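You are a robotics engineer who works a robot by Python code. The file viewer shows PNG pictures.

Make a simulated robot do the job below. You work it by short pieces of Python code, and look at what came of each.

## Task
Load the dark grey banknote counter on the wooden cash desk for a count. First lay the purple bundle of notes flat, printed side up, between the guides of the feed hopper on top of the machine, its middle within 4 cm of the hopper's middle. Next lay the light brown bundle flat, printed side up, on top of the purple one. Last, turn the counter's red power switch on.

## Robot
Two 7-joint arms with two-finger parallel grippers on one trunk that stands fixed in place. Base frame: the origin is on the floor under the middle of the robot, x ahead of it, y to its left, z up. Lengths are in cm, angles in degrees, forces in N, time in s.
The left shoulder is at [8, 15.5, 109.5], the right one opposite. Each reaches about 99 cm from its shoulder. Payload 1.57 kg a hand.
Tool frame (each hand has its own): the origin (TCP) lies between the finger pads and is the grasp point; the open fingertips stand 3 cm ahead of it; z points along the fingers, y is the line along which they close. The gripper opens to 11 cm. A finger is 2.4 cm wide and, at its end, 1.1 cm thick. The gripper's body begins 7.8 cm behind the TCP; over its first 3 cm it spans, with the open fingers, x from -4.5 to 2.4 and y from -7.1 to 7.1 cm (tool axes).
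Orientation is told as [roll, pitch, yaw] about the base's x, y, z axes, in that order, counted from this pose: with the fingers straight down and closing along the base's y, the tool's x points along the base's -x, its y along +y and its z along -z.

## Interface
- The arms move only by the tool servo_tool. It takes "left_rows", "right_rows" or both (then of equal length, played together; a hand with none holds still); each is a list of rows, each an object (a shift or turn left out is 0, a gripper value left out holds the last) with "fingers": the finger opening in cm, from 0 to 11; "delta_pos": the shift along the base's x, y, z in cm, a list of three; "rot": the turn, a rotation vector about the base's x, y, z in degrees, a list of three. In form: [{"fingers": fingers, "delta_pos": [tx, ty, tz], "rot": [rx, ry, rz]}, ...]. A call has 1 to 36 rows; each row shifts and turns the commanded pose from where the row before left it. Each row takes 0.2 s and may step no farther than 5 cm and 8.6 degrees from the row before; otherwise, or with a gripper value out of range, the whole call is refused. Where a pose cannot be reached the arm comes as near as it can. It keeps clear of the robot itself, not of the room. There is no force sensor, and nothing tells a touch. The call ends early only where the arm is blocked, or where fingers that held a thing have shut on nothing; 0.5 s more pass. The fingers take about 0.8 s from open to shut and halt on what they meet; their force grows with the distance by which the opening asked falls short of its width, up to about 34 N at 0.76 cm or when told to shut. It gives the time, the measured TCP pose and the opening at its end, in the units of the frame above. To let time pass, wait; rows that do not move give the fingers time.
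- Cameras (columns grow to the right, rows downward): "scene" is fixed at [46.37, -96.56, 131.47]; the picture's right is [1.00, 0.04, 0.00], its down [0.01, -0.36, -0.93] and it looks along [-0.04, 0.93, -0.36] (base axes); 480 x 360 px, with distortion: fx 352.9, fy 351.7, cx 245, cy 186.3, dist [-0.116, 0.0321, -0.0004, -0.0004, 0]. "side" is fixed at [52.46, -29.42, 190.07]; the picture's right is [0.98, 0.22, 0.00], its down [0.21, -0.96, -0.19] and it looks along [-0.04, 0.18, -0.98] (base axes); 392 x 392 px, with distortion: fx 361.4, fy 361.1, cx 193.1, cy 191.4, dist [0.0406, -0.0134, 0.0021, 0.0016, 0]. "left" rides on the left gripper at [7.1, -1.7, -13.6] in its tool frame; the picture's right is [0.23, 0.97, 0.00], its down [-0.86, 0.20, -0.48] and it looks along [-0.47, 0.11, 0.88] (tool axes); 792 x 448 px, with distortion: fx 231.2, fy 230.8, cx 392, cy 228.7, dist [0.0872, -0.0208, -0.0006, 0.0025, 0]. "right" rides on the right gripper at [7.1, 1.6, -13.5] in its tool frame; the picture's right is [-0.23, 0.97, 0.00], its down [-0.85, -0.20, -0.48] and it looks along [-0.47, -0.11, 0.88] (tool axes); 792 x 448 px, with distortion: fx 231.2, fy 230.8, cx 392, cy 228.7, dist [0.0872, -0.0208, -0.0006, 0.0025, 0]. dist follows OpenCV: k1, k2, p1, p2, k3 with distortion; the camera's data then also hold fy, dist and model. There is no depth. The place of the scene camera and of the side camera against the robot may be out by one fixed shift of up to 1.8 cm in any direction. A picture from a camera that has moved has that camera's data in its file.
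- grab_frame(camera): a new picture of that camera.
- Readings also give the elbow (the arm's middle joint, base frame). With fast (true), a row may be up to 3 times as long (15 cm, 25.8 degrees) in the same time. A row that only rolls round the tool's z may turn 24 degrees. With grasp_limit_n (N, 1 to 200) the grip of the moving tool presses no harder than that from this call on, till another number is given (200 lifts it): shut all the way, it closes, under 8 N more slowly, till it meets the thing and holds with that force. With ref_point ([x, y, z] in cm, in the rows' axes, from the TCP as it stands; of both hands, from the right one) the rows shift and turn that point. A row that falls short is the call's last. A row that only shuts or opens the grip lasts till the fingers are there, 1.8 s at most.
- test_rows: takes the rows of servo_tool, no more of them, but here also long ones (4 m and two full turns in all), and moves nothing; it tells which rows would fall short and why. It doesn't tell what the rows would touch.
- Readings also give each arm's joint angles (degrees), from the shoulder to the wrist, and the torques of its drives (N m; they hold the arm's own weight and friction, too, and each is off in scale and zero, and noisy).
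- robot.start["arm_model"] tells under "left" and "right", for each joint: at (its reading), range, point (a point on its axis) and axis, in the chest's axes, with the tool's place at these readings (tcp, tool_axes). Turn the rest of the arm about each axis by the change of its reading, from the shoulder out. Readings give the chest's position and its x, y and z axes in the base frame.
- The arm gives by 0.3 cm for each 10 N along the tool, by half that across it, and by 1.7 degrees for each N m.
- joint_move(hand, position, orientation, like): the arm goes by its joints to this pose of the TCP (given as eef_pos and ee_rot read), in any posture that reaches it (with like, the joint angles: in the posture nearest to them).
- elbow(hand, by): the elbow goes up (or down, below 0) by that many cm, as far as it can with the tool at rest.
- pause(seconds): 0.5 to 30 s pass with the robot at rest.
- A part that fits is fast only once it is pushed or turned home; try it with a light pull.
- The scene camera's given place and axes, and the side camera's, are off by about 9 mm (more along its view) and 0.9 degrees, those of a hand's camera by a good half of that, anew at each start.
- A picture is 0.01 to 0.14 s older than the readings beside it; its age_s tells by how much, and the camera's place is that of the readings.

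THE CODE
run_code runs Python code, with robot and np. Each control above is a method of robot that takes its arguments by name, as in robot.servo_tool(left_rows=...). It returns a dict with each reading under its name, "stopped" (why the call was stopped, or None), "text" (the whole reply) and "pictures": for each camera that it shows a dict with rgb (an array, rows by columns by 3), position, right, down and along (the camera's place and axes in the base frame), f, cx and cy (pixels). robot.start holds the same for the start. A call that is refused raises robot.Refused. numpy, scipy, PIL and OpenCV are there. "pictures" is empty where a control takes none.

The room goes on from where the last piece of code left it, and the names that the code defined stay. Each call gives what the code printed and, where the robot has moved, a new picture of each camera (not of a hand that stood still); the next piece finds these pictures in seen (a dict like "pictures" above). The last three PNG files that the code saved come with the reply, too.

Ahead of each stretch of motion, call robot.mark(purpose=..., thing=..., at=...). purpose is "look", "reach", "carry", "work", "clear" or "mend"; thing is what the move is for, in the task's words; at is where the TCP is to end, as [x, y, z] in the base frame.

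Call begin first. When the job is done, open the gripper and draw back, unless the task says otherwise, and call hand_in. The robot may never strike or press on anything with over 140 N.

Request:
begin()

```text
The code runs in /workdir/runs/start0.
time: 0.0
left_eef_pos: [56.4, 5.47, 124.7]
left_ee_rot: [0.0, 0.0, 0.0]
left_grip_width: 11.02
left_joint angles: [-18.4, 18.0, 0.3, 76.0, -8.8, 88.9, 19.0]
left_joint torques: [-2.75, -14.92, 2.8, -7.67, 0.03, 0.22, 0.06]
left_elbow: [22.92, 16.07, 145.69]
right_eef_pos: [25.43, -43.05, 122.17]
right_ee_rot: [0.0, 0.2, -0.1]
right_grip_width: 10.99
right_joint angles: [22.5, -18.4, -20.1, 109.4, -13.1, 81.8, -40.9]
right_joint torques: [0.22, -4.1, 2.57, -8.22, -0.13, 0.09, 0.0]
right_elbow: [-0.72, -19.64, 147.84]
chest position: [8.18, -0.09, 109.47]
chest axes: [[1.0, 0.0, -0.0022], [0.0, 1.0, 0.0006], [0.0022, -0.0006, 1.0]]
at 0 s; pictures: scene, right, left, side
```

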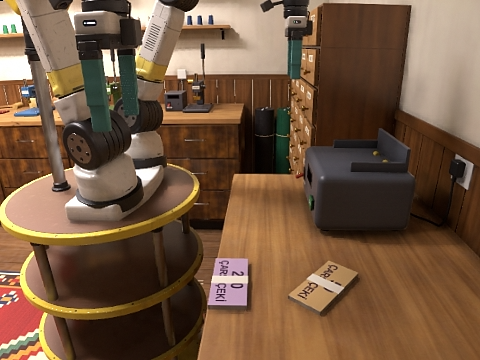

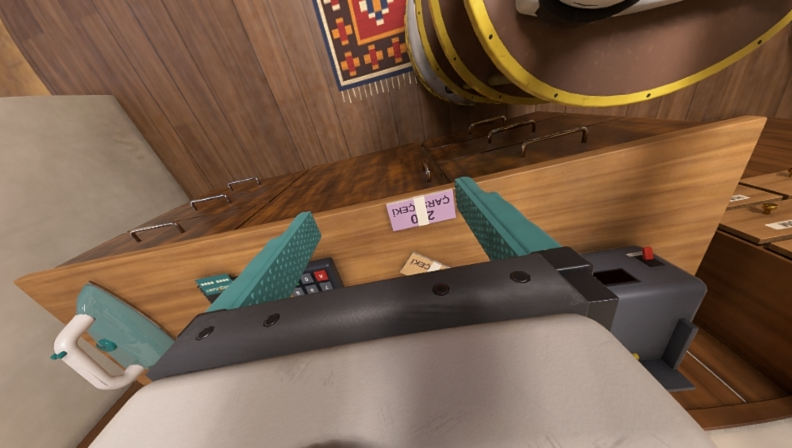

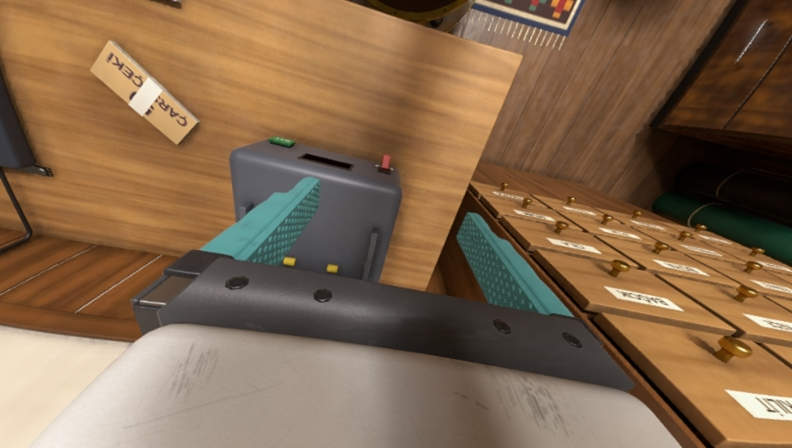

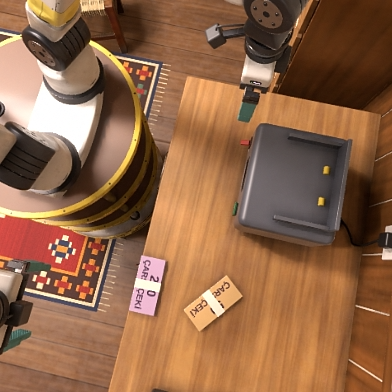

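```python
import cv2, json
from PIL import Image
P=robot.start['pictures']
for k,v in P.items():
    print(k,{a:(b if a!='rgb' else b.shape) for a,b in v.items()})
print(robot.start.keys())
print(robot.start['arm_model'])
def crop(im,x0,y0,x1,y1,s,name):
    c=im[y0:y1,x0:x1]
    c=cv2.resize(c,None,fx=s,fy=s,interpolation=cv2.INTER_CUBIC)
    Image.fromarray(c).save(name)
crop(P['side']['rgb'],110,100,392,392,4,'a.png')
crop(P['scene']['rgb'],190,110,480,340,4,'b.png')
crop(P['left']['rgb'],200,110,440,300,5,'c.png')
```

```text
scene {'position': array([ 46.37, -96.56, 131.47]), 'right': array([0.9992, 0.039 , 0.    ]), 'down': array([ 0.014 , -0.3595, -0.9331]), 'along': array([-0.0364,  0.9323, -0.3597]), 'f': 352.9, 'cx': 245.0, 'cy': 186.3, 'fy': 351.7, 'dist': array([-0.116 ,  0.0321, -0.0004, -0.0004,  0.    ]), 'model': 'radial', 'age_s': 0.129, 'rgb': (360, 480, 3)}
right {'position': array([ 18.33, -41.56, 135.59]), 'right': array([2.286e-01, 9.736e-01, 1.000e-04]), 'down': array([ 0.855 , -0.2008,  0.4782]), 'along': array([ 0.4655, -0.1092, -0.8782]), 'f': 231.2, 'cx': 392.0, 'cy': 228.7, 'fy': 230.8, 'dist': array([ 0.0872, -0.0208, -0.0006,  0.0025,  0.    ]), 'model': 'radial', 'age_s': 0.121, 'rgb': (448, 792, 3)}
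left {'position': array([ 49.36,   3.63, 138.3 ]), 'right': array([-2.284e-01,  9.736e-01,  2.000e-04]), 'down': array([0.8555, 0.2006, 0.4772]), 'along': array([ 0.4646,  0.1092, -0.8788]), 'f': 231.2, 'cx': 392.0, 'cy': 228.7, 'fy': 230.8, 'dist': array([ 0.0872, -0.0208, -0.0006,  0.0025,  0.    ]), 'model': 'radial', 'age_s': 0.13, 'rgb': (448, 792, 3)}
side {'position': array([ 52.46, -29.42, 190.07]), 'right': array([0.9764, 0.216 , 0.    ]), 'down': array([ 0.2122, -0.9594, -0.186 ]), 'along': array([-0.0402,  0.1816, -0.9825]), 'f': 361.4, 'cx': 193.1, 'cy': 191.4, 'fy': 361.1, 'dist': array([ 0.0406, -0.0134,  0.0021,  0.0016,  0.    ]), 'model': 'radial', 'age_s': 0.127, 'rgb': (392, 392, 3)}
dict_keys(['stopped', 'text', 'time', 'left_eef_pos', 'left_ee_rot', 'left_grip_width', 'left_joint angles', 'left_joint torques', 'left_elbow', 'right_eef_pos', 'right_ee_rot', 'right_grip_width', 'right_joint angles', 'right_joint torques', 'right_elbow', 'chest position', 'chest axes', 'pictures', 'arm_model'])
{'left': {'at': [-18.39, 18.03, 0.26, 75.97, -8.79, 88.89, 19.02], 'range': [[-129.0, 129.0], [-84.0, 118.0], [-147.0, 147.0], [2.0, 147.0], [-164.0, 164.0], [-115.0, 115.0], [-172.0, 172.0]], 'point': [[-0.2, 13.17, -14.79], [-0.24, 15.57, 0.02], [3.2, 16.22, 11.25], [14.68, 16.4, 36.49], [25.45, 13.31, 40.12], [47.8, 5.6, 39.74], [47.83, 5.59, 32.74]], 'axis': [[-0.0021, 0.1599, 0.9871], [0.3158, 0.9367, -0.1511], [-0.2917, -0.0556, -0.9549], [0.3199, 0.9351, -0.1522], [-0.9452, 0.326, 0.016], [0.326, 0.9454, 0.0007], [-0.0035, 0.0005, 1.0]], 'slides': [False, False, False, False, False, False, False], 'tcp': [47.89, 5.59, 15.44], 'tool_axes': [[-1.0, 0.0001, -0.0035], [0.0001, 1.0, -0.0005], [0.0035, -0.0005, -1.0]]}, 'right': {'at': [22.5, -18.36, -20.15, 109.38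, -13.11, 81.84, -40.86], 'range': [[-129.0, 129.0], [-84.0, 118.0], [-147.0, 147.0], [2.0, 147.0], [-164.0, 164.0], [-115.0, 115.0], [-172.0, 172.0]], 'point': [[-0.2, -13.05, -14.77], [-0.24, -15.43, 0.04], [-3.68, -15.8, 11.28], [-9.07, -19.36, 38.24], [-0.91, -27.58, 40.41], [16.81, -42.89, 37.12], [16.83, -42.9, 30.12]], 'axis': [[0.0021, 0.1587, -0.9873], [0.3823, 0.9122, 0.1474], [-0.293, -0.0317, 0.9556], [0.6607, 0.7157, 0.2263], [0.7491, -0.6477, -0.1391], [0.6542, 0.7563, 0.0017], [0.0033, -0.0006, -1.0]], 'slides': [False, False, False, False, False, False, False], 'tcp': [16.89, -42.91, 12.82], 'tool_axes': [[-1.0, 0.0, -0.0033], [0.0, 1.0, -0.0006], [0.0033, -0.0006, -1.0]]}}
at 0 s; pictures: a.png, b.png, c.png
```

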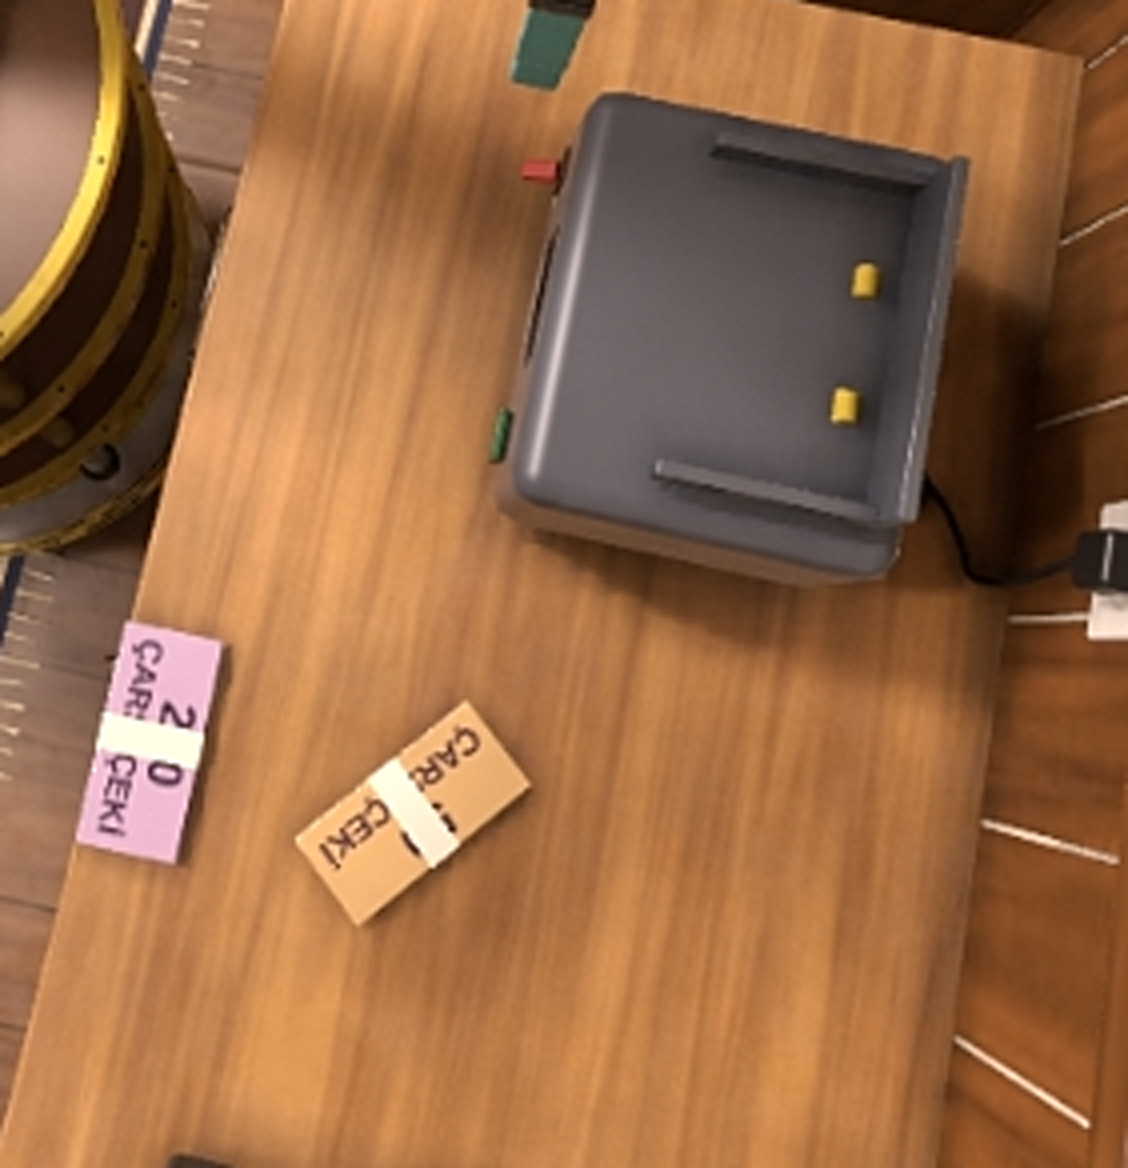

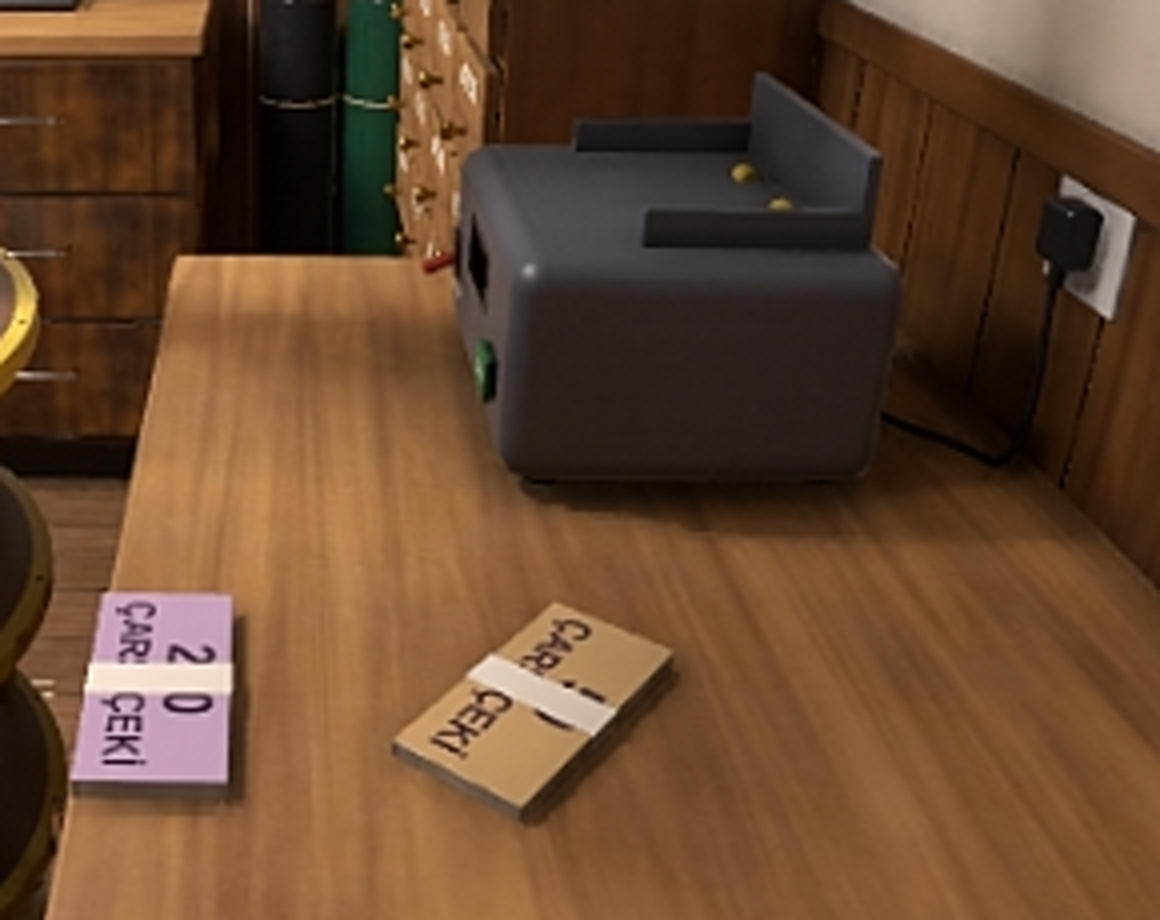

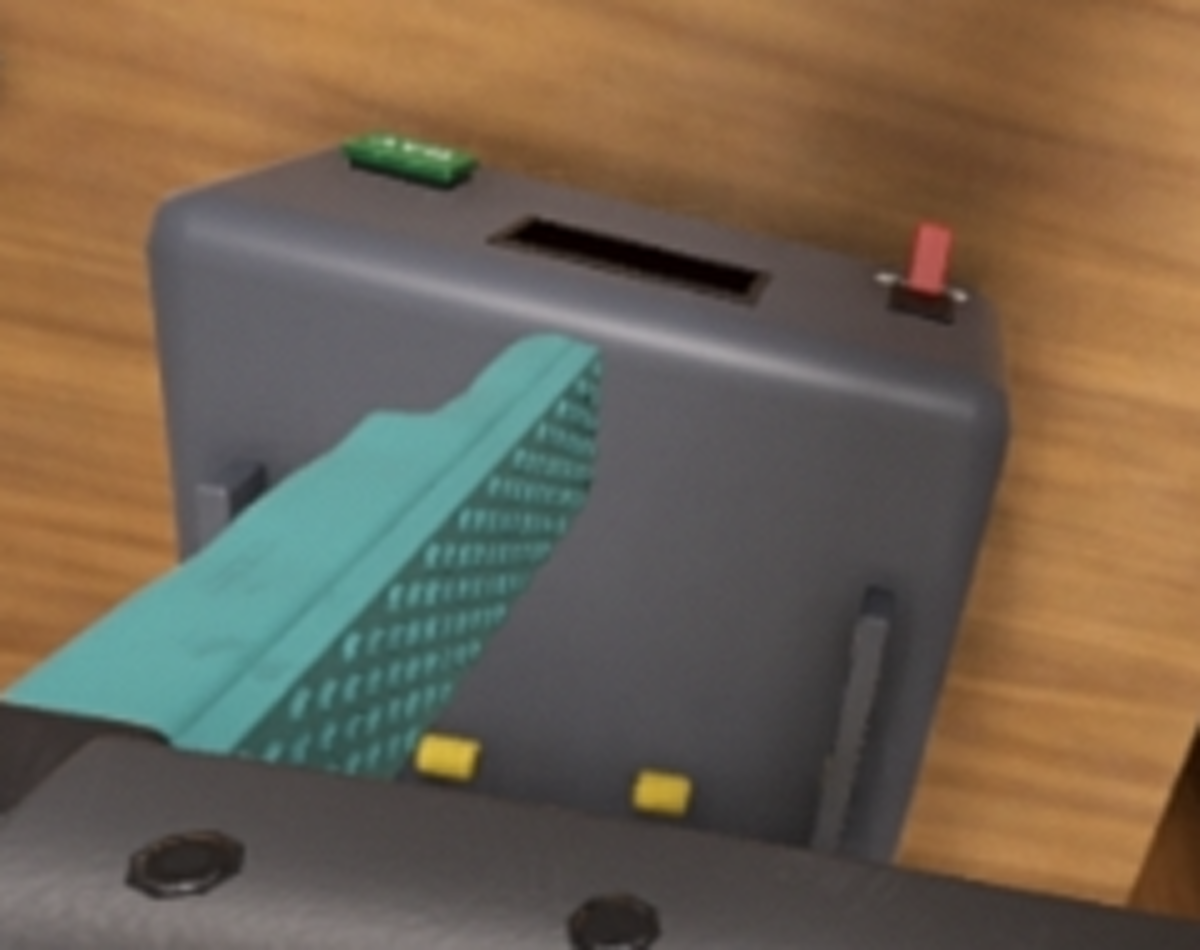

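```python
crop(P['right']['rgb'],370,170,490,290,8,'a.png')
crop(P['right']['rgb'],570,100,792,410,4,'b.png')
crop(P['left']['rgb'],70,0,230,160,6,'c.png')
```

```text
at 0 s; pictures: a.png, b.png, c.png
```

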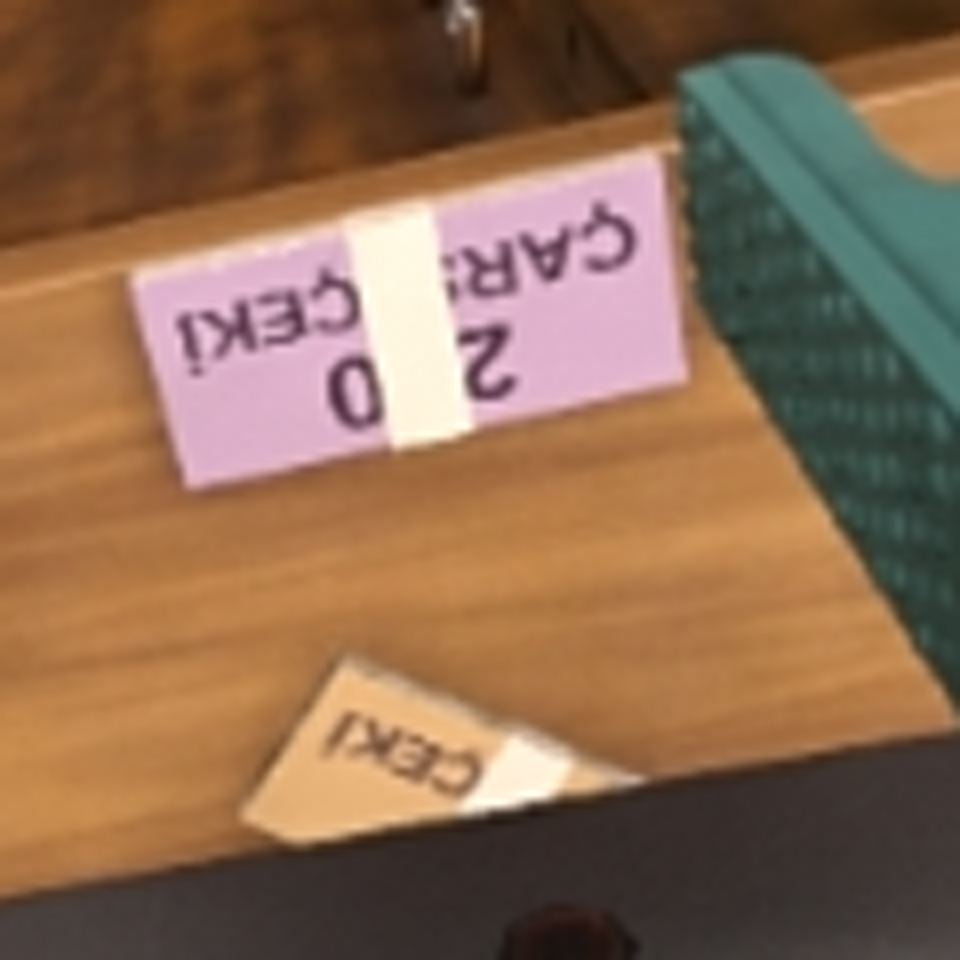

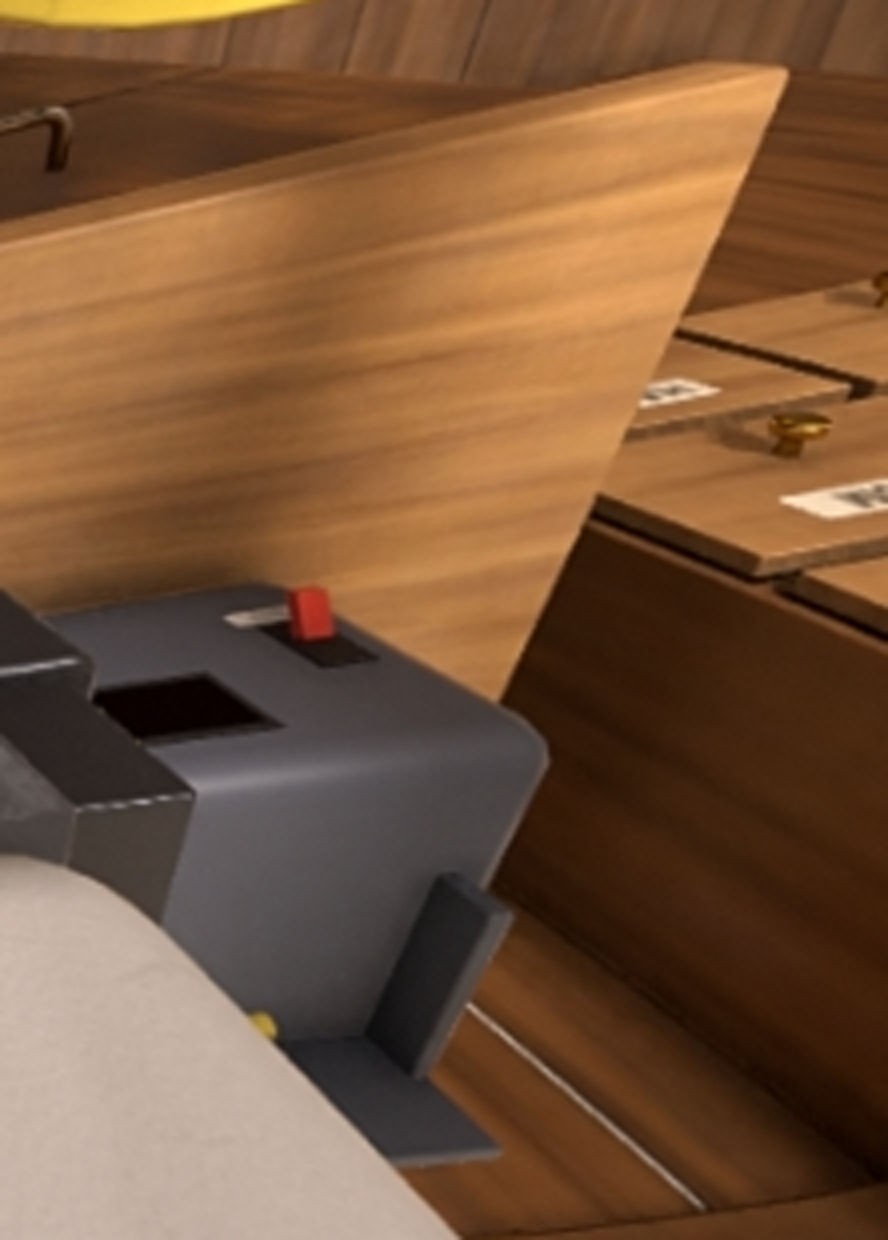

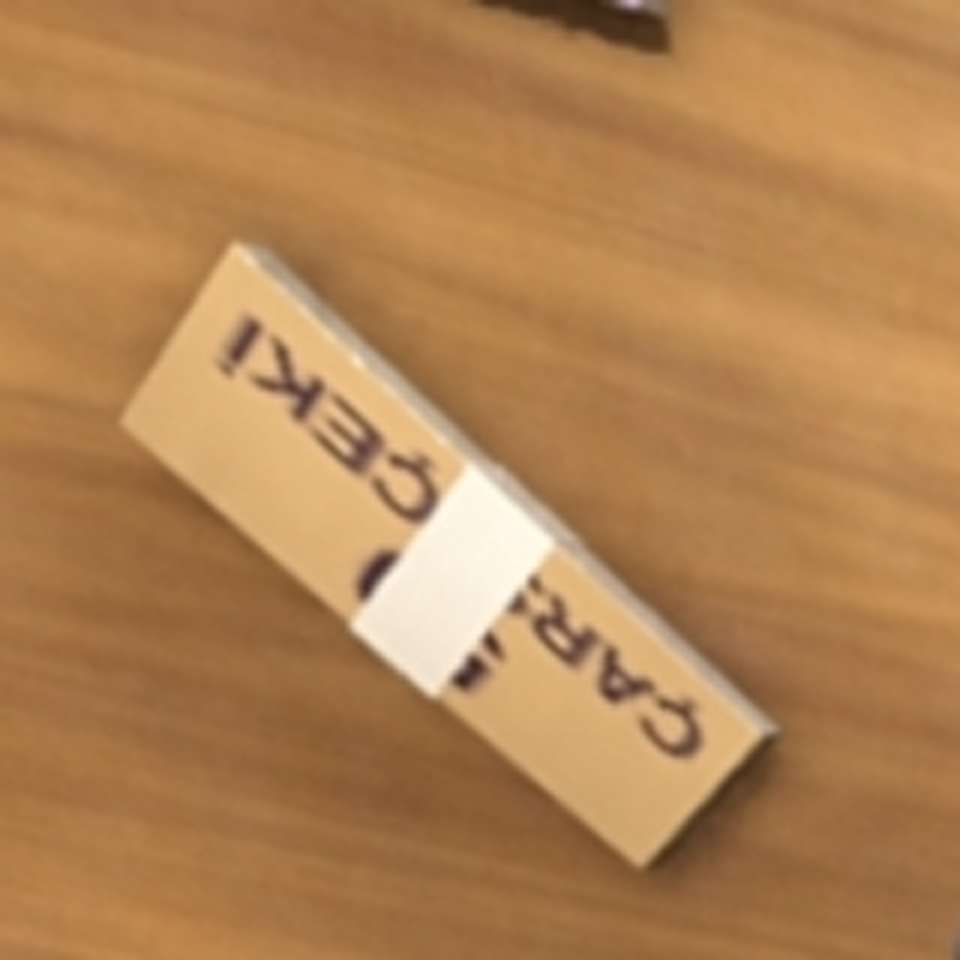

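```python
from scipy.optimize import least_squares
from scipy.spatial.transform import Rotation as Ro
def camR(c):
    R=np.array([c['right'],c['down'],c['along']],float)
    u,s,vt=np.linalg.svd(R); return u@vt
def proj(c,X,d=None):
    R=camR(c); p=np.array(c['position'],float)
    X=np.atleast_2d(X).astype(float)
    Y=(X-p)@R.T
    if d is not None:
        Y=Ro.from_rotvec(np.radians(d[3:])).apply(Y-d[:3])
    x=Y[:,0]/Y[:,2]; y=Y[:,1]/Y[:,2]
    k1,k2,p1,p2,k3=c['dist']; r2=x*x+y*y
    f=1+k1*r2+k2*r2*r2
    xd=x*f+2*p1*x*y+p2*(r2+2*x*x); yd=y*f+p1*(r2+2*y*y)+2*p2*x*y
    return np.c_[c['f']*xd+c['cx'],c['fy']*yd+c['cy']]
def ray(c,uv,d=None):
    K=np.array([[c['f'],0,c['cx']],[0,c['fy'],c['cy']],[0,0,1]])
    n=cv2.undistortPointsIter(np.array([[uv]],float),K,np.array(c['dist']),None,None,(3,100,1e-9))[0,0]
    v=np.array([n[0],n[1],1.]); o=np.zeros(3)
    if d is not None:
        v=Ro.from_rotvec(np.radians(d[3:])).inv().apply(v); o=d[:3]
    R=camR(c); v=R.T@v
    return np.array(c['position'])+R.T@o, v/np.linalg.norm(v)
def onz(c,uv,z,d=None):
    o,v=ray(c,uv,d); return o+v*(z-o[2])/v[2]
def un(x0,y0,s,D): return {k:(x0+(u+.5)/s-.5,y0+(v+.5)/s-.5) for k,(u,v) in D.items()}
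obs=[]
def add(name,c,D):
    for k,uv in D.items(): obs.append((name,c,k,np.array(uv,float)))
add('side',P['side'],un(110,100,4,dict(A=(126,621),B=(223,641),C=(177,865),D=(77,842),E=(296,838),F=(467,701),G=(530,785),H=(360,925),R1=(865,281),R2=(845,406),S=(524,169),GL=(716,140),GR=(657,467),BL=(965,159),BR=(912,519))))
add('side',P['side'],dict(K=(187,76)))
add('scene',P['scene'],un(190,110,4,dict(A=(103,594),B=(232,594),C=(228,784),D=(72,780),E=(393,741),F=(556,603),G=(673,651),H=(522,808),R1=(742,173),R2=(781,207),S=(425,265),GL=(577,121),GR=(645,211),BL=(757,71),BR=(878,156),K=(176,256))))
add('right',P['right'],un(370,170,8,dict(A=(660,152),B=(688,380),C=(188,490),D=(131,277),E=(345,661),H=(241,818))))
add('right',P['right'],un(570,100,4,dict(K=(787,70),S=(310,593),GL=(505,910),BL=(500,1155))))
add('left',P['left'],un(70,0,6,dict(E=(236,243),H=(120,422),G=(643,868),F=(770,733))))
add('left',P['left'],un(200,110,5,dict(R1=(662,792),R2=(448,757),S=(932,228),GL=(872,620),GR=(212,487))))
add('left',P['left'],dict(K=(522,55)))
cams=['side','scene','left','right']
def tri(L):
    A=np.zeros((3,3));b=np.zeros(3)
    for o,v in L:
        M=np.eye(3)-np.outer(v,v);A+=M;b+=M@o
    return np.linalg.solve(A,b)
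def BA():
    ks=sorted({o[2] for o in obs})
    X0=np.array([tri([ray(c,uv) for n,c,kk,uv in obs if kk==k]) for k in ks])
    def f(x):
        d=x[:24].reshape(4,6);X=x[24:].reshape(-1,3);r=[]
        for n,c,k,uv in obs: r+=list((proj(c,X[ks.index(k)],d[cams.index(n)])[0]-uv)/0.6)
        for i in range(4):
            r+=list(d[i,:3]/(1.0 if i<2 else .3))+list(d[i,3:]/(.55 if i<2 else .3))
        return np.array(r)
    s=least_squares(f,np.r_[np.zeros(24),X0.ravel()],loss='soft_l1',f_scale=2)
    d=dict(zip(cams,s.x[:24].reshape(4,6)));X=dict(zip(ks,s.x[24:].reshape(-1,3)))
    for n,c,k,uv in obs:
        e=proj(c,X[k],d[n])[0]-uv
        if np.abs(e).max()>1: print('res',n,k,e.round(1))
    return d,X
dc,X=BA()
np.set_printoptions(precision=2,suppress=True)
for k in dc: print(k,dc[k])
for k in X: print(k,X[k])
for a,b in ['AB','BC','CD','DA','EF','FG','GH','HE']: print(a,b,np.linalg.norm(X[a]-X[b]).round(2),np.degrees(np.arctan2(*(X[b]-X[a])[1::-1])).round(1))
```

```text
side [ 0.35  0.32 -0.31  0.26  0.36  0.01]
scene [ 0.49  1.29  0.42  1.09 -0.02 -0.47]
left [-0.05 -0.14  0.17  0.16 -0.03 -0.11]
right [ 0.07  0.08 -0.33  0.19 -0.38 -0.05]
A [ 37.78 -32.14  86.85]
B [ 44.82 -32.06  86.95]
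BL [ 82.68   5.39 107.48]
BR [ 82.89 -16.3  107.33]
C [ 45.11 -47.16  86.88]
D [ 38.06 -47.16  86.87]
E [ 52.67 -43.76  86.65]
F [ 62.3  -32.17  86.52]
G [ 67.62 -36.71  86.66]
GL [ 69.14   5.11 103.77]
GR [ 69.19 -15.96 103.64]
H [ 58.04 -48.29  86.68]
K [38.15 24.39 85.76]
R1 [ 79.95  -1.33 101.7 ]
R2 [ 79.98  -9.4  101.77]
S [58.4   4.54 92.37]
A B 7.04 0.7
B C 15.1 -88.9
C D 7.05 -180.0
D A 15.02 91.1
E F 15.07 50.3
F G 6.99 -40.4
G H 15.03 -129.6
H E 7.03 139.9
at 0 s; pictures: none, as the robot has not moved
```

```python
def sc(u,v): return (190+(u+.5)/4-.5,110+(v+.5)/4-.5)
def below(c,uv,Xt,d):
    o,v=ray(c,uv,d); t=np.dot(Xt[:2]-o[:2],v[:2])/np.dot(v[:2],v[:2]); return o+v*t
print('hopper floor',below(P['scene'],sc(645,247),X['GR'],dc['scene']),below(P['scene'],sc(577,151),X['GL'],dc['scene']))
print('purple bottom',below(P['scene'],sc(227,799),X['C'],dc['scene']),'brown',below(P['scene'],sc(522,822),X['H'],dc['scene']))
for uv in [(112,590),(47,918),(150,390)]: print('edge',onz(P['scene'],sc(*uv),85.7,dc['scene']))
st=robot.start
p0=np.array(st['right_eef_pos'])
rows=[dict(delta_pos=list(np.array([41.44,-39.63,97])-p0),rot=[0,0,91]),dict(delta_pos=[0,0,-8]),dict(delta_pos=[5,3,20]),dict(delta_pos=[28.5,31.2,2]),dict(delta_pos=[0,0,-6.5])]
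r=robot.test_rows(right_rows=rows); print(r)
```

```text
hopper floor [ 69.46 -16.03 101.35] [ 69.49   5.03 101.4 ]
purple bottom [ 45.02 -47.16  85.99] brown [ 58.09 -48.3   85.84]
edge [ 38.01 -30.02  85.7 ]
edge [ 37.89 -54.21  85.7 ]
edge [38.01 -3.93 85.7 ]
{'stopped': None, 'text': 'every row is in reach', 'every row is in reach': '', 'pictures': {}}
at 0 s; pictures: scene, side
```

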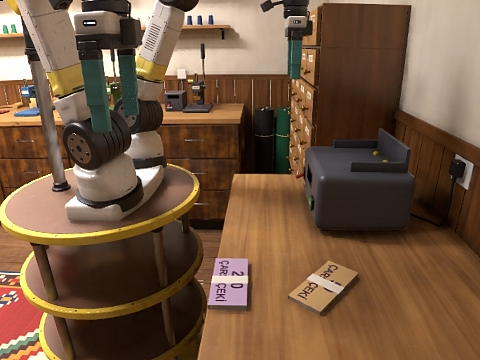

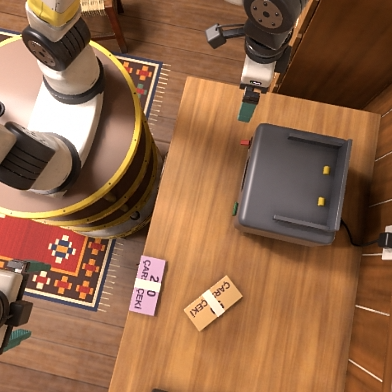

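```python
from scipy.interpolate import PchipInterpolator
state=dict(robot.start)
R0=np.diag([-1.,1,-1])
def pose(h): return np.array(state[h+'_eef_pos'],float),Ro.from_euler('xyz',state[h+'_ee_rot'],degrees=True)
def plan(h,wps,fing=None,vmax=4.0,wmax=7.5,n=None,ramp=.25):
    p,R=pose(h)
    Ps=[p]+[np.array(w[0],float) for w in wps]
    Vs=[np.zeros(3)]+[(Ro.from_euler('xyz',w[1],degrees=True)*R.inv()).as_rotvec(degrees=True) for w in wps]
    Q=np.c_[np.array(Ps),np.array(Vs)]
    dq=np.diff(Q,axis=0)
    s=np.r_[0,np.cumsum(np.maximum(np.linalg.norm(dq[:,:3],axis=1)/vmax,np.linalg.norm(dq[:,3:],axis=1)/wmax))]
    f=PchipInterpolator(s/s[-1],Q)
    tt=np.linspace(0,1,1001); v=np.minimum(1,np.minimum(tt,1-tt)/ramp+.08); cs=np.cumsum(v); cs=(cs-cs[0])/(cs[-1]-cs[0])
    for N in ([n] if n else range(2,37)):
        q=f(np.interp(np.linspace(0,1,N+1),tt,cs))
        dp=np.diff(q[:,:3],axis=0); Rs=Ro.from_rotvec(q[:,3:],degrees=True)
        dr=(Rs[1:]*Rs[:-1].inv()).as_rotvec(degrees=True)
        if np.linalg.norm(dp,axis=1).max()<=vmax and np.linalg.norm(dr,axis=1).max()<=wmax: break
    rows=[dict(delta_pos=[float(a) for a in dp[i]],rot=[float(a) for a in dr[i]]) for i in range(N)]
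    if fing is not None: rows[0]['fingers']=fing
    return rows
def go(**k):
    r=robot.servo_tool(**k); state.update(r); print(r['text']); return r
robot.mark(purpose='reach',thing='purple bundle of notes',at=[41.44,-39.63,95])
r=go(right_rows=plan('right',[([40,-40,103],[0,0,82]),([41.44,-39.63,95],[0,0,91])],fing=9.5))
```

```text
time: 5.0
left_eef_pos: [56.43, 5.48, 124.74]
left_ee_rot: [0.1, 0.1, 0.0]
left_grip_width: 11.02
left_joint angles: [-18.4, 18.0, 0.3, 75.9, -8.8, 89.0, 19.0]
left_joint torques: [-3.12, -14.74, 2.97, -7.28, -0.01, 0.27, 0.15]
left_elbow: [22.98, 15.9, 145.96]
right_eef_pos: [41.45, -39.67, 95.09]
right_ee_rot: [0.3, -0.5, 90.9]
right_grip_width: 9.49
right_joint angles: [15.0, 15.8, -21.8, 122.9, -2.1, 37.3, -125.0]
right_joint torques: [-1.79, -14.29, 0.33, -5.98, -0.19, 0.16, 0.03]
right_elbow: [21.22, -25.98, 144.99]
right joints allow a turn about the tool's z of: [360.0, -60.0]
chest position: [8.35, -0.03, 109.39]
chest axes: [[1.0, 0.0, -0.0028], [0.0, 1.0, 0.0007], [0.0028, -0.0007, 1.0]]
at 5 s; pictures: scene, right, side
```

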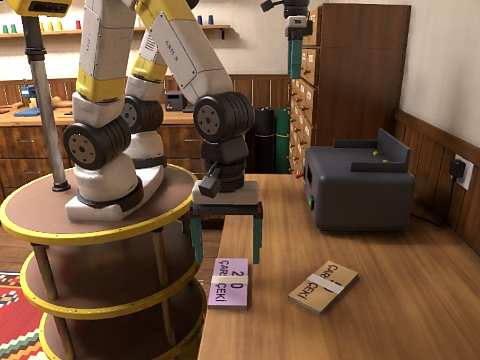

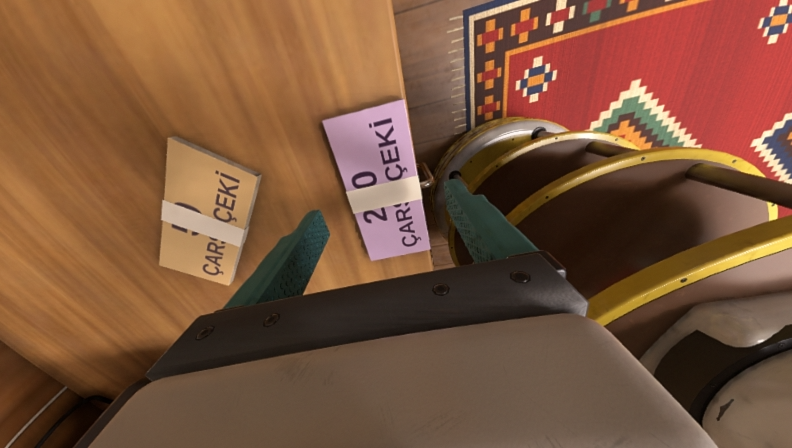

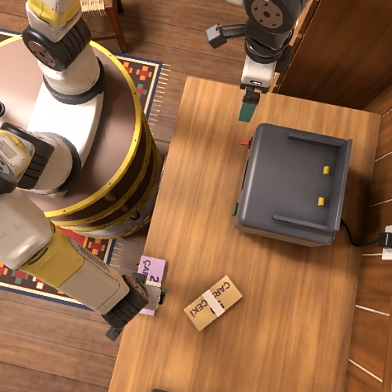

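```python
S1=dict(seen)
crop(S1['right']['rgb'],300,85,480,275,6,'a.png')
crop(S1['right']['rgb'],145,125,285,295,6,'b.png')
crop(S1['scene']['rgb'],180,190,290,320,8,'c.png')
for k in 'ABCDEFGH': print(k,proj(S1['right'],X[k],dc['right']))
```

```text
A [[436.43 243.88]]
B [[376.26 255.96]]
C [[328.75 112.99]]
D [[412.01  91.96]]
E [[264.96 170.73]]
F [[235.44 279.66]]
G [[166.23 259.01]]
H [[176.62 130.22]]
at 5 s; pictures: a.png, b.png, c.png
```

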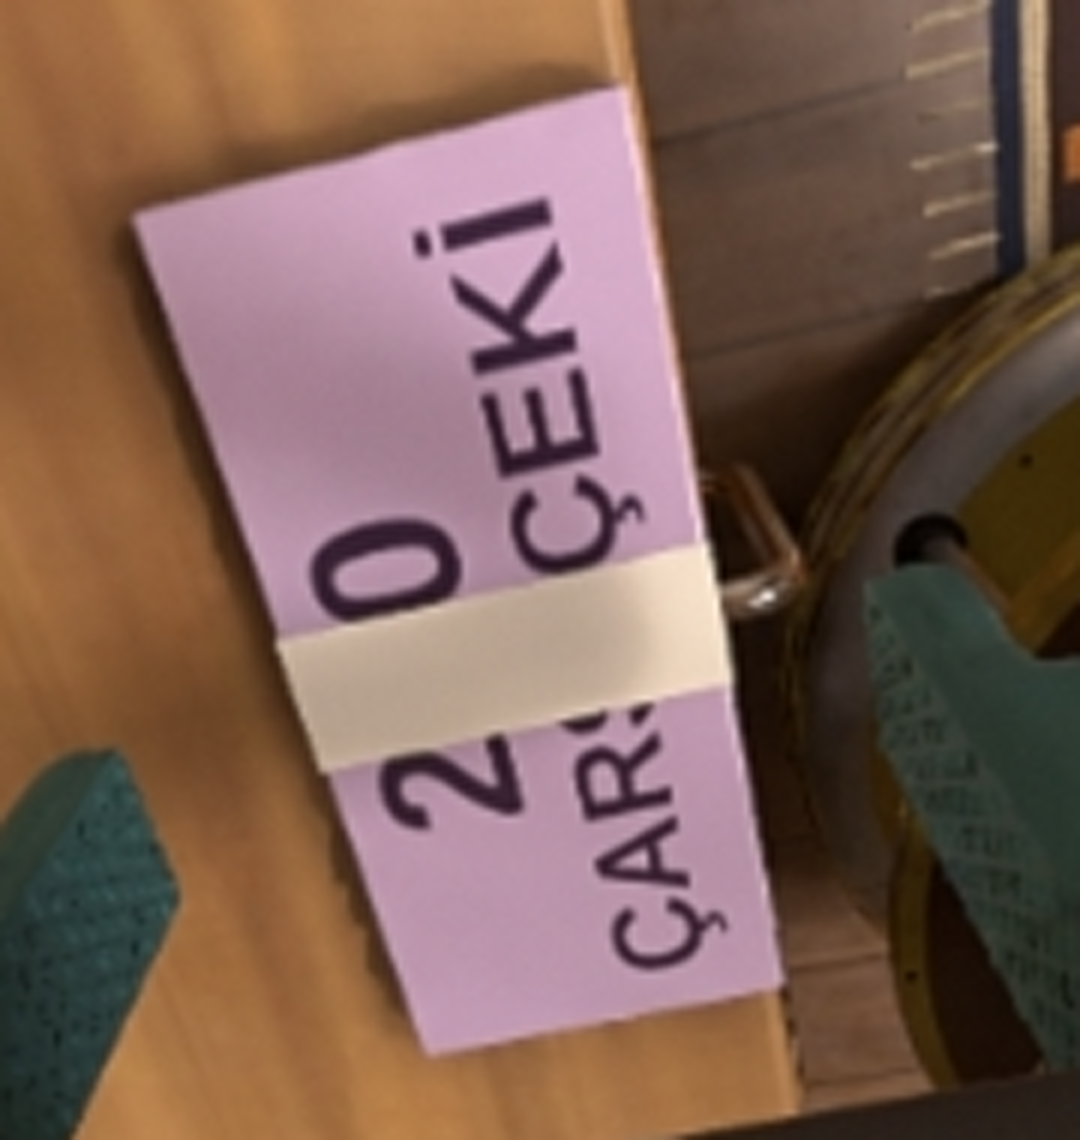

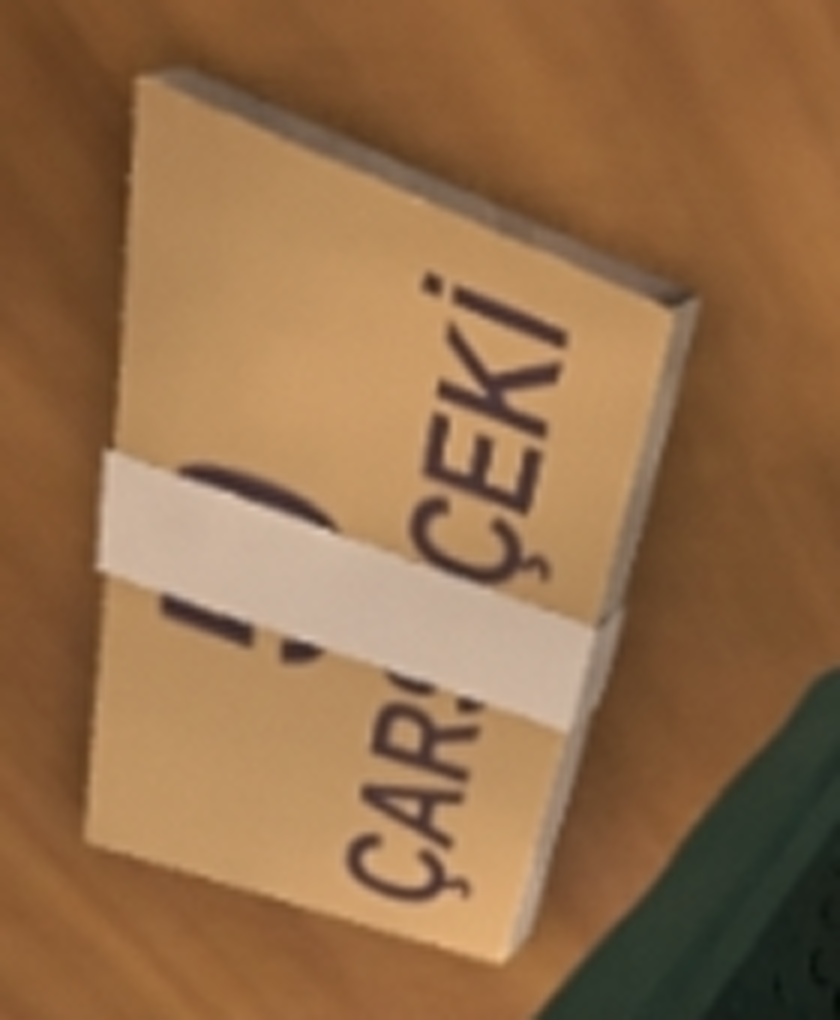

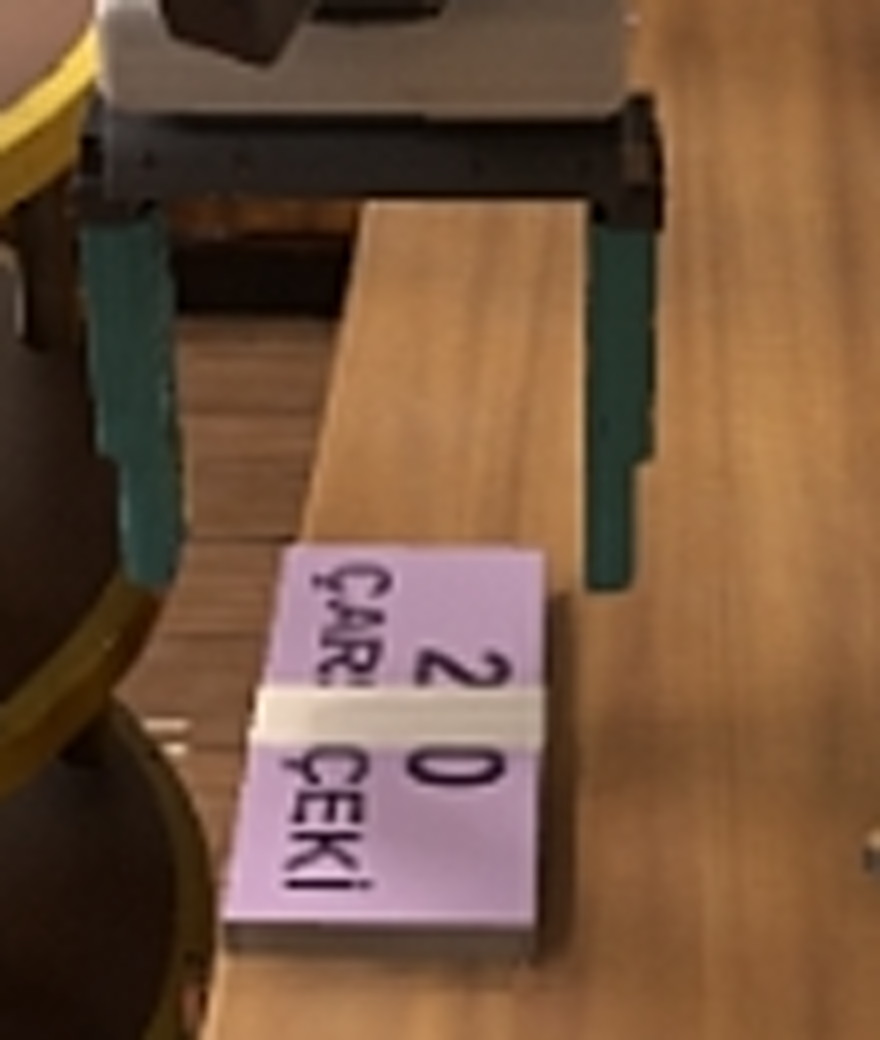

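```python
add('right',S1['right'],un(300,85,6,dict(A=(783,985),B=(428,1057),C=(133,216),D=(622,86))))
add('right',S1['right'],un(145,125,6,dict(E=(673,309),F=(502,964),G=(85,838),H=(137,77),Eb=(699,296),Hb=(183,67))))
add('scene',P['scene'],un(190,110,4,dict(Eb=(393,754),Hb=(522,822))))
def toolpt(h,q):
    p,R=pose(h); return p+R.apply(R0@np.array(q,float))
known=[]
def addk(n,c,Xw,uv,w=1): known.append((n,c,Xw,np.array(uv),w))
u=un(300,85,6,dict(a=(149,823),b=(874,666)))
addk('right',S1['right'],toolpt('right',[0,-4.75,3]),u['a'],.5); addk('right',S1['right'],toolpt('right',[0,4.75,3]),u['b'],.5)
u=un(180,190,8,dict(a=(586,590),b=(172,588)))
addk('scene',S1['scene'],toolpt('right',[.9,-4.75,3]),u['a']); addk('scene',S1['scene'],toolpt('right',[.9,4.75,3]),u['b'])
def BA():
    ks=sorted({o[2] for o in obs})
    X0=np.array([tri([ray(c,uv) for n,c,kk,uv in obs if kk==k]) for k in ks])
    def f(x):
        d=x[:24].reshape(4,6);X=x[24:].reshape(-1,3);r=[]
        for n,c,k,uv in obs: r+=list((proj(c,X[ks.index(k)],d[cams.index(n)])[0]-uv)/0.6)
        for n,c,Xw,uv,w in known: r+=list(w*(proj(c,Xw,d[cams.index(n)])[0]-uv)/0.6)
        for i in range(4):
            r+=list(d[i,:3]/(1.0 if i<2 else .35))+list(d[i,3:]/(.6 if i<2 else .4))
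        return np.array(r)
    s=least_squares(f,np.r_[np.zeros(24),X0.ravel()],loss='soft_l1',f_scale=2)
    d=dict(zip(cams,s.x[:24].reshape(4,6)));X=dict(zip(ks,s.x[24:].reshape(-1,3)))
    for n,c,k,uv in obs:
        e=proj(c,X[k],d[n])[0]-uv
        if np.abs(e).max()>1: print('res',n,k,e.round(1))
    for n,c,Xw,uv,w in known: print('known',n,proj(c,Xw,d[n])[0]-uv)
    return d,X
dc,X=BA()
for k in dc: print(k,dc[k])
for k in X: print(k,X[k])
for a,b in ['AB','BC','CD','DA','EF','FG','GH','HE']: print(a,b,np.linalg.norm(X[a]-X[b]).round(2),np.degrees(np.arctan2(*(X[b]-X[a])[1::-1])).round(1))
print(sum(X[k] for k in 'ABCD')/4,sum(X[k] for k in 'EFGH')/4)
```

```text
known right [ 1.82 -0.46]
known right [-0.89  0.23]
known scene [-0.22  0.04]
known scene [ 0.67 -0.34]
side [0.45 0.2  0.28 0.09 0.3  0.05]
scene [ 0.73  1.17  1.44  0.92  0.01 -0.45]
left [ 0.04 -0.09  0.23  0.27 -0.19 -0.14]
right [ 0.59  0.19 -0.04  0.21 -0.59 -0.11]
A [ 38.04 -31.58  87.13]
B [ 44.95 -31.49  87.23]
BL [ 82.5    5.61 107.75]
BR [ 82.73 -15.9  107.51]
C [ 45.25 -46.38  87.09]
D [ 38.31 -46.48  87.14]
E [ 52.81 -43.12  86.9 ]
Eb [ 52.8  -43.11  86.12]
F [ 62.35 -31.59  86.86]
G [ 67.6  -36.1   86.92]
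GL [ 69.07   5.33 104.06]
GR [ 69.14 -15.57 103.86]
H [ 58.12 -47.53  86.96]
Hb [ 58.18 -47.54  86.09]
K [38.34 24.48 86.25]
R1 [ 79.81  -1.04 101.99]
R2 [ 79.84  -9.05 102.03]
S [58.44  4.79 92.74]
A B 6.92 0.8
B C 14.9 -88.8
C D 6.94 -179.2
D A 14.9 91.1
E F 14.96 50.4
F G 6.92 -40.6
G H 14.85 -129.7
H E 6.91 140.3
[ 41.64 -38.98  87.15] [ 60.22 -39.58  86.91]
at 5 s; pictures: none, as the robot has not moved
```

```python
robot.mark(purpose='reach',thing='purple bundle of notes',at=[41.62,-39.0,89.2])
rows=plan('right',[([41.62,-39.0,89.2],[0,0,91])],vmax=2.0)
rows.append(dict(fingers=0))
r=go(right_rows=rows,grasp_limit_n=18)
```

```text
time: 8.0
left_eef_pos: [56.43, 5.48, 124.75]
left_ee_rot: [0.1, 0.1, 0.0]
left_grip_width: 11.02
left_joint angles: [-18.4, 17.9, 0.3, 76.0, -8.8, 89.0, 19.0]
left_joint torques: [-2.61, -15.1, 3.08, -7.61, 0.05, 0.23, 0.14]
left_elbow: [22.94, 16.22, 145.87]
right_eef_pos: [41.32, -38.92, 89.14]
right_ee_rot: [-0.4, 0.3, 91.4]
right_grip_width: 6.97
right_joint angles: [17.5, 22.5, -19.5, 126.3, -0.2, 26.4, -126.5]
right_joint torques: [-1.06, -15.57, 0.29, -5.07, -0.12, 0.02, -0.04]
right_elbow: [24.9, -27.6, 143.18]
right joints allow a turn about the tool's z of: [360.0, -110.0]
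chest position: [8.36, -0.03, 109.38]
chest axes: [[1.0, 0.0, -0.0029], [0.0, 1.0, 0.0007], [0.0029, -0.0007, 1.0]]
at 8 s; pictures: scene, right, side
```

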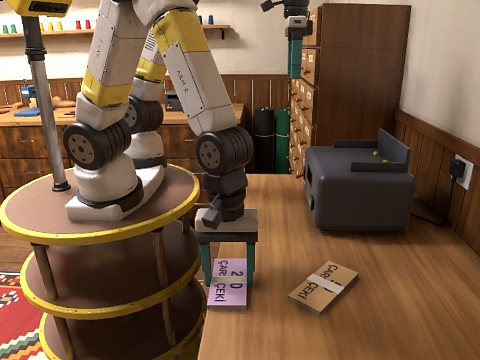

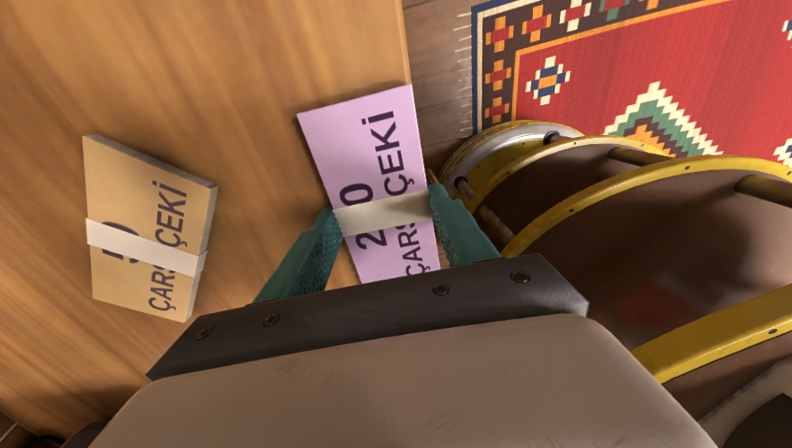

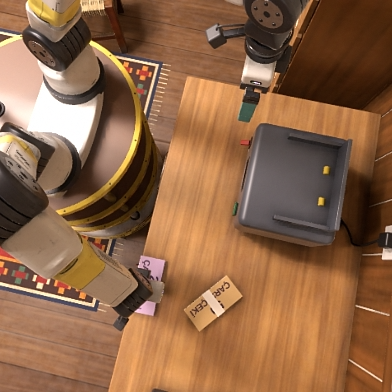

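```python
S2=dict(seen)
crop(S2['scene']['rgb'],180,220,290,320,8,'a.png')
crop(S2['right']['rgb'],280,70,480,290,5,'b.png')
crop(S2['side']['rgb'],190,0,392,260,4,'c.png')
carry=plan('right',[([42,-38.5,96],[0,0,91]),([54,-28,109.5],[0,0,91]),([68,-11,112],[0,0,90.5]),([74.6,-5.2,110],[0,0,90.4])])
print(len(carry)); print(np.cumsum([r['delta_pos'] for r in carry],axis=0)+pose('right')[0])
print(robot.test_rows(right_rows=carry+[dict(delta_pos=[0,0,-5])])['text'])
```

```text
22
[[ 41.33 -38.92  89.77]
 [ 41.38 -38.88  91.07]
 [ 41.55 -38.78  92.97]
 [ 41.87 -38.58  95.29]
 [ 42.52 -38.13  97.82]
 [ 43.92 -37.01 100.62]
 [ 45.88 -35.38 103.31]
 [ 48.18 -33.4  105.72]
 [ 50.61 -31.23 107.69]
 [ 52.95 -29.04 109.08]
 [ 55.04 -26.91 109.83]
 [ 57.1  -24.49 110.42]
 [ 59.18 -21.83 110.95]
 [ 61.29 -19.04 111.38]
 [ 63.46 -16.24 111.71]
 [ 65.68 -13.53 111.93]
 [ 67.97 -11.03 112.  ]
 [ 70.12  -8.98 111.69]
 [ 71.9   -7.42 111.11]
 [ 73.26  -6.28 110.56]
 [ 74.16  -5.55 110.18]
 [ 74.6   -5.2  110.  ]]
every row is in reach
at 8 s; pictures: scene, side, a.png, b.png, c.png
```

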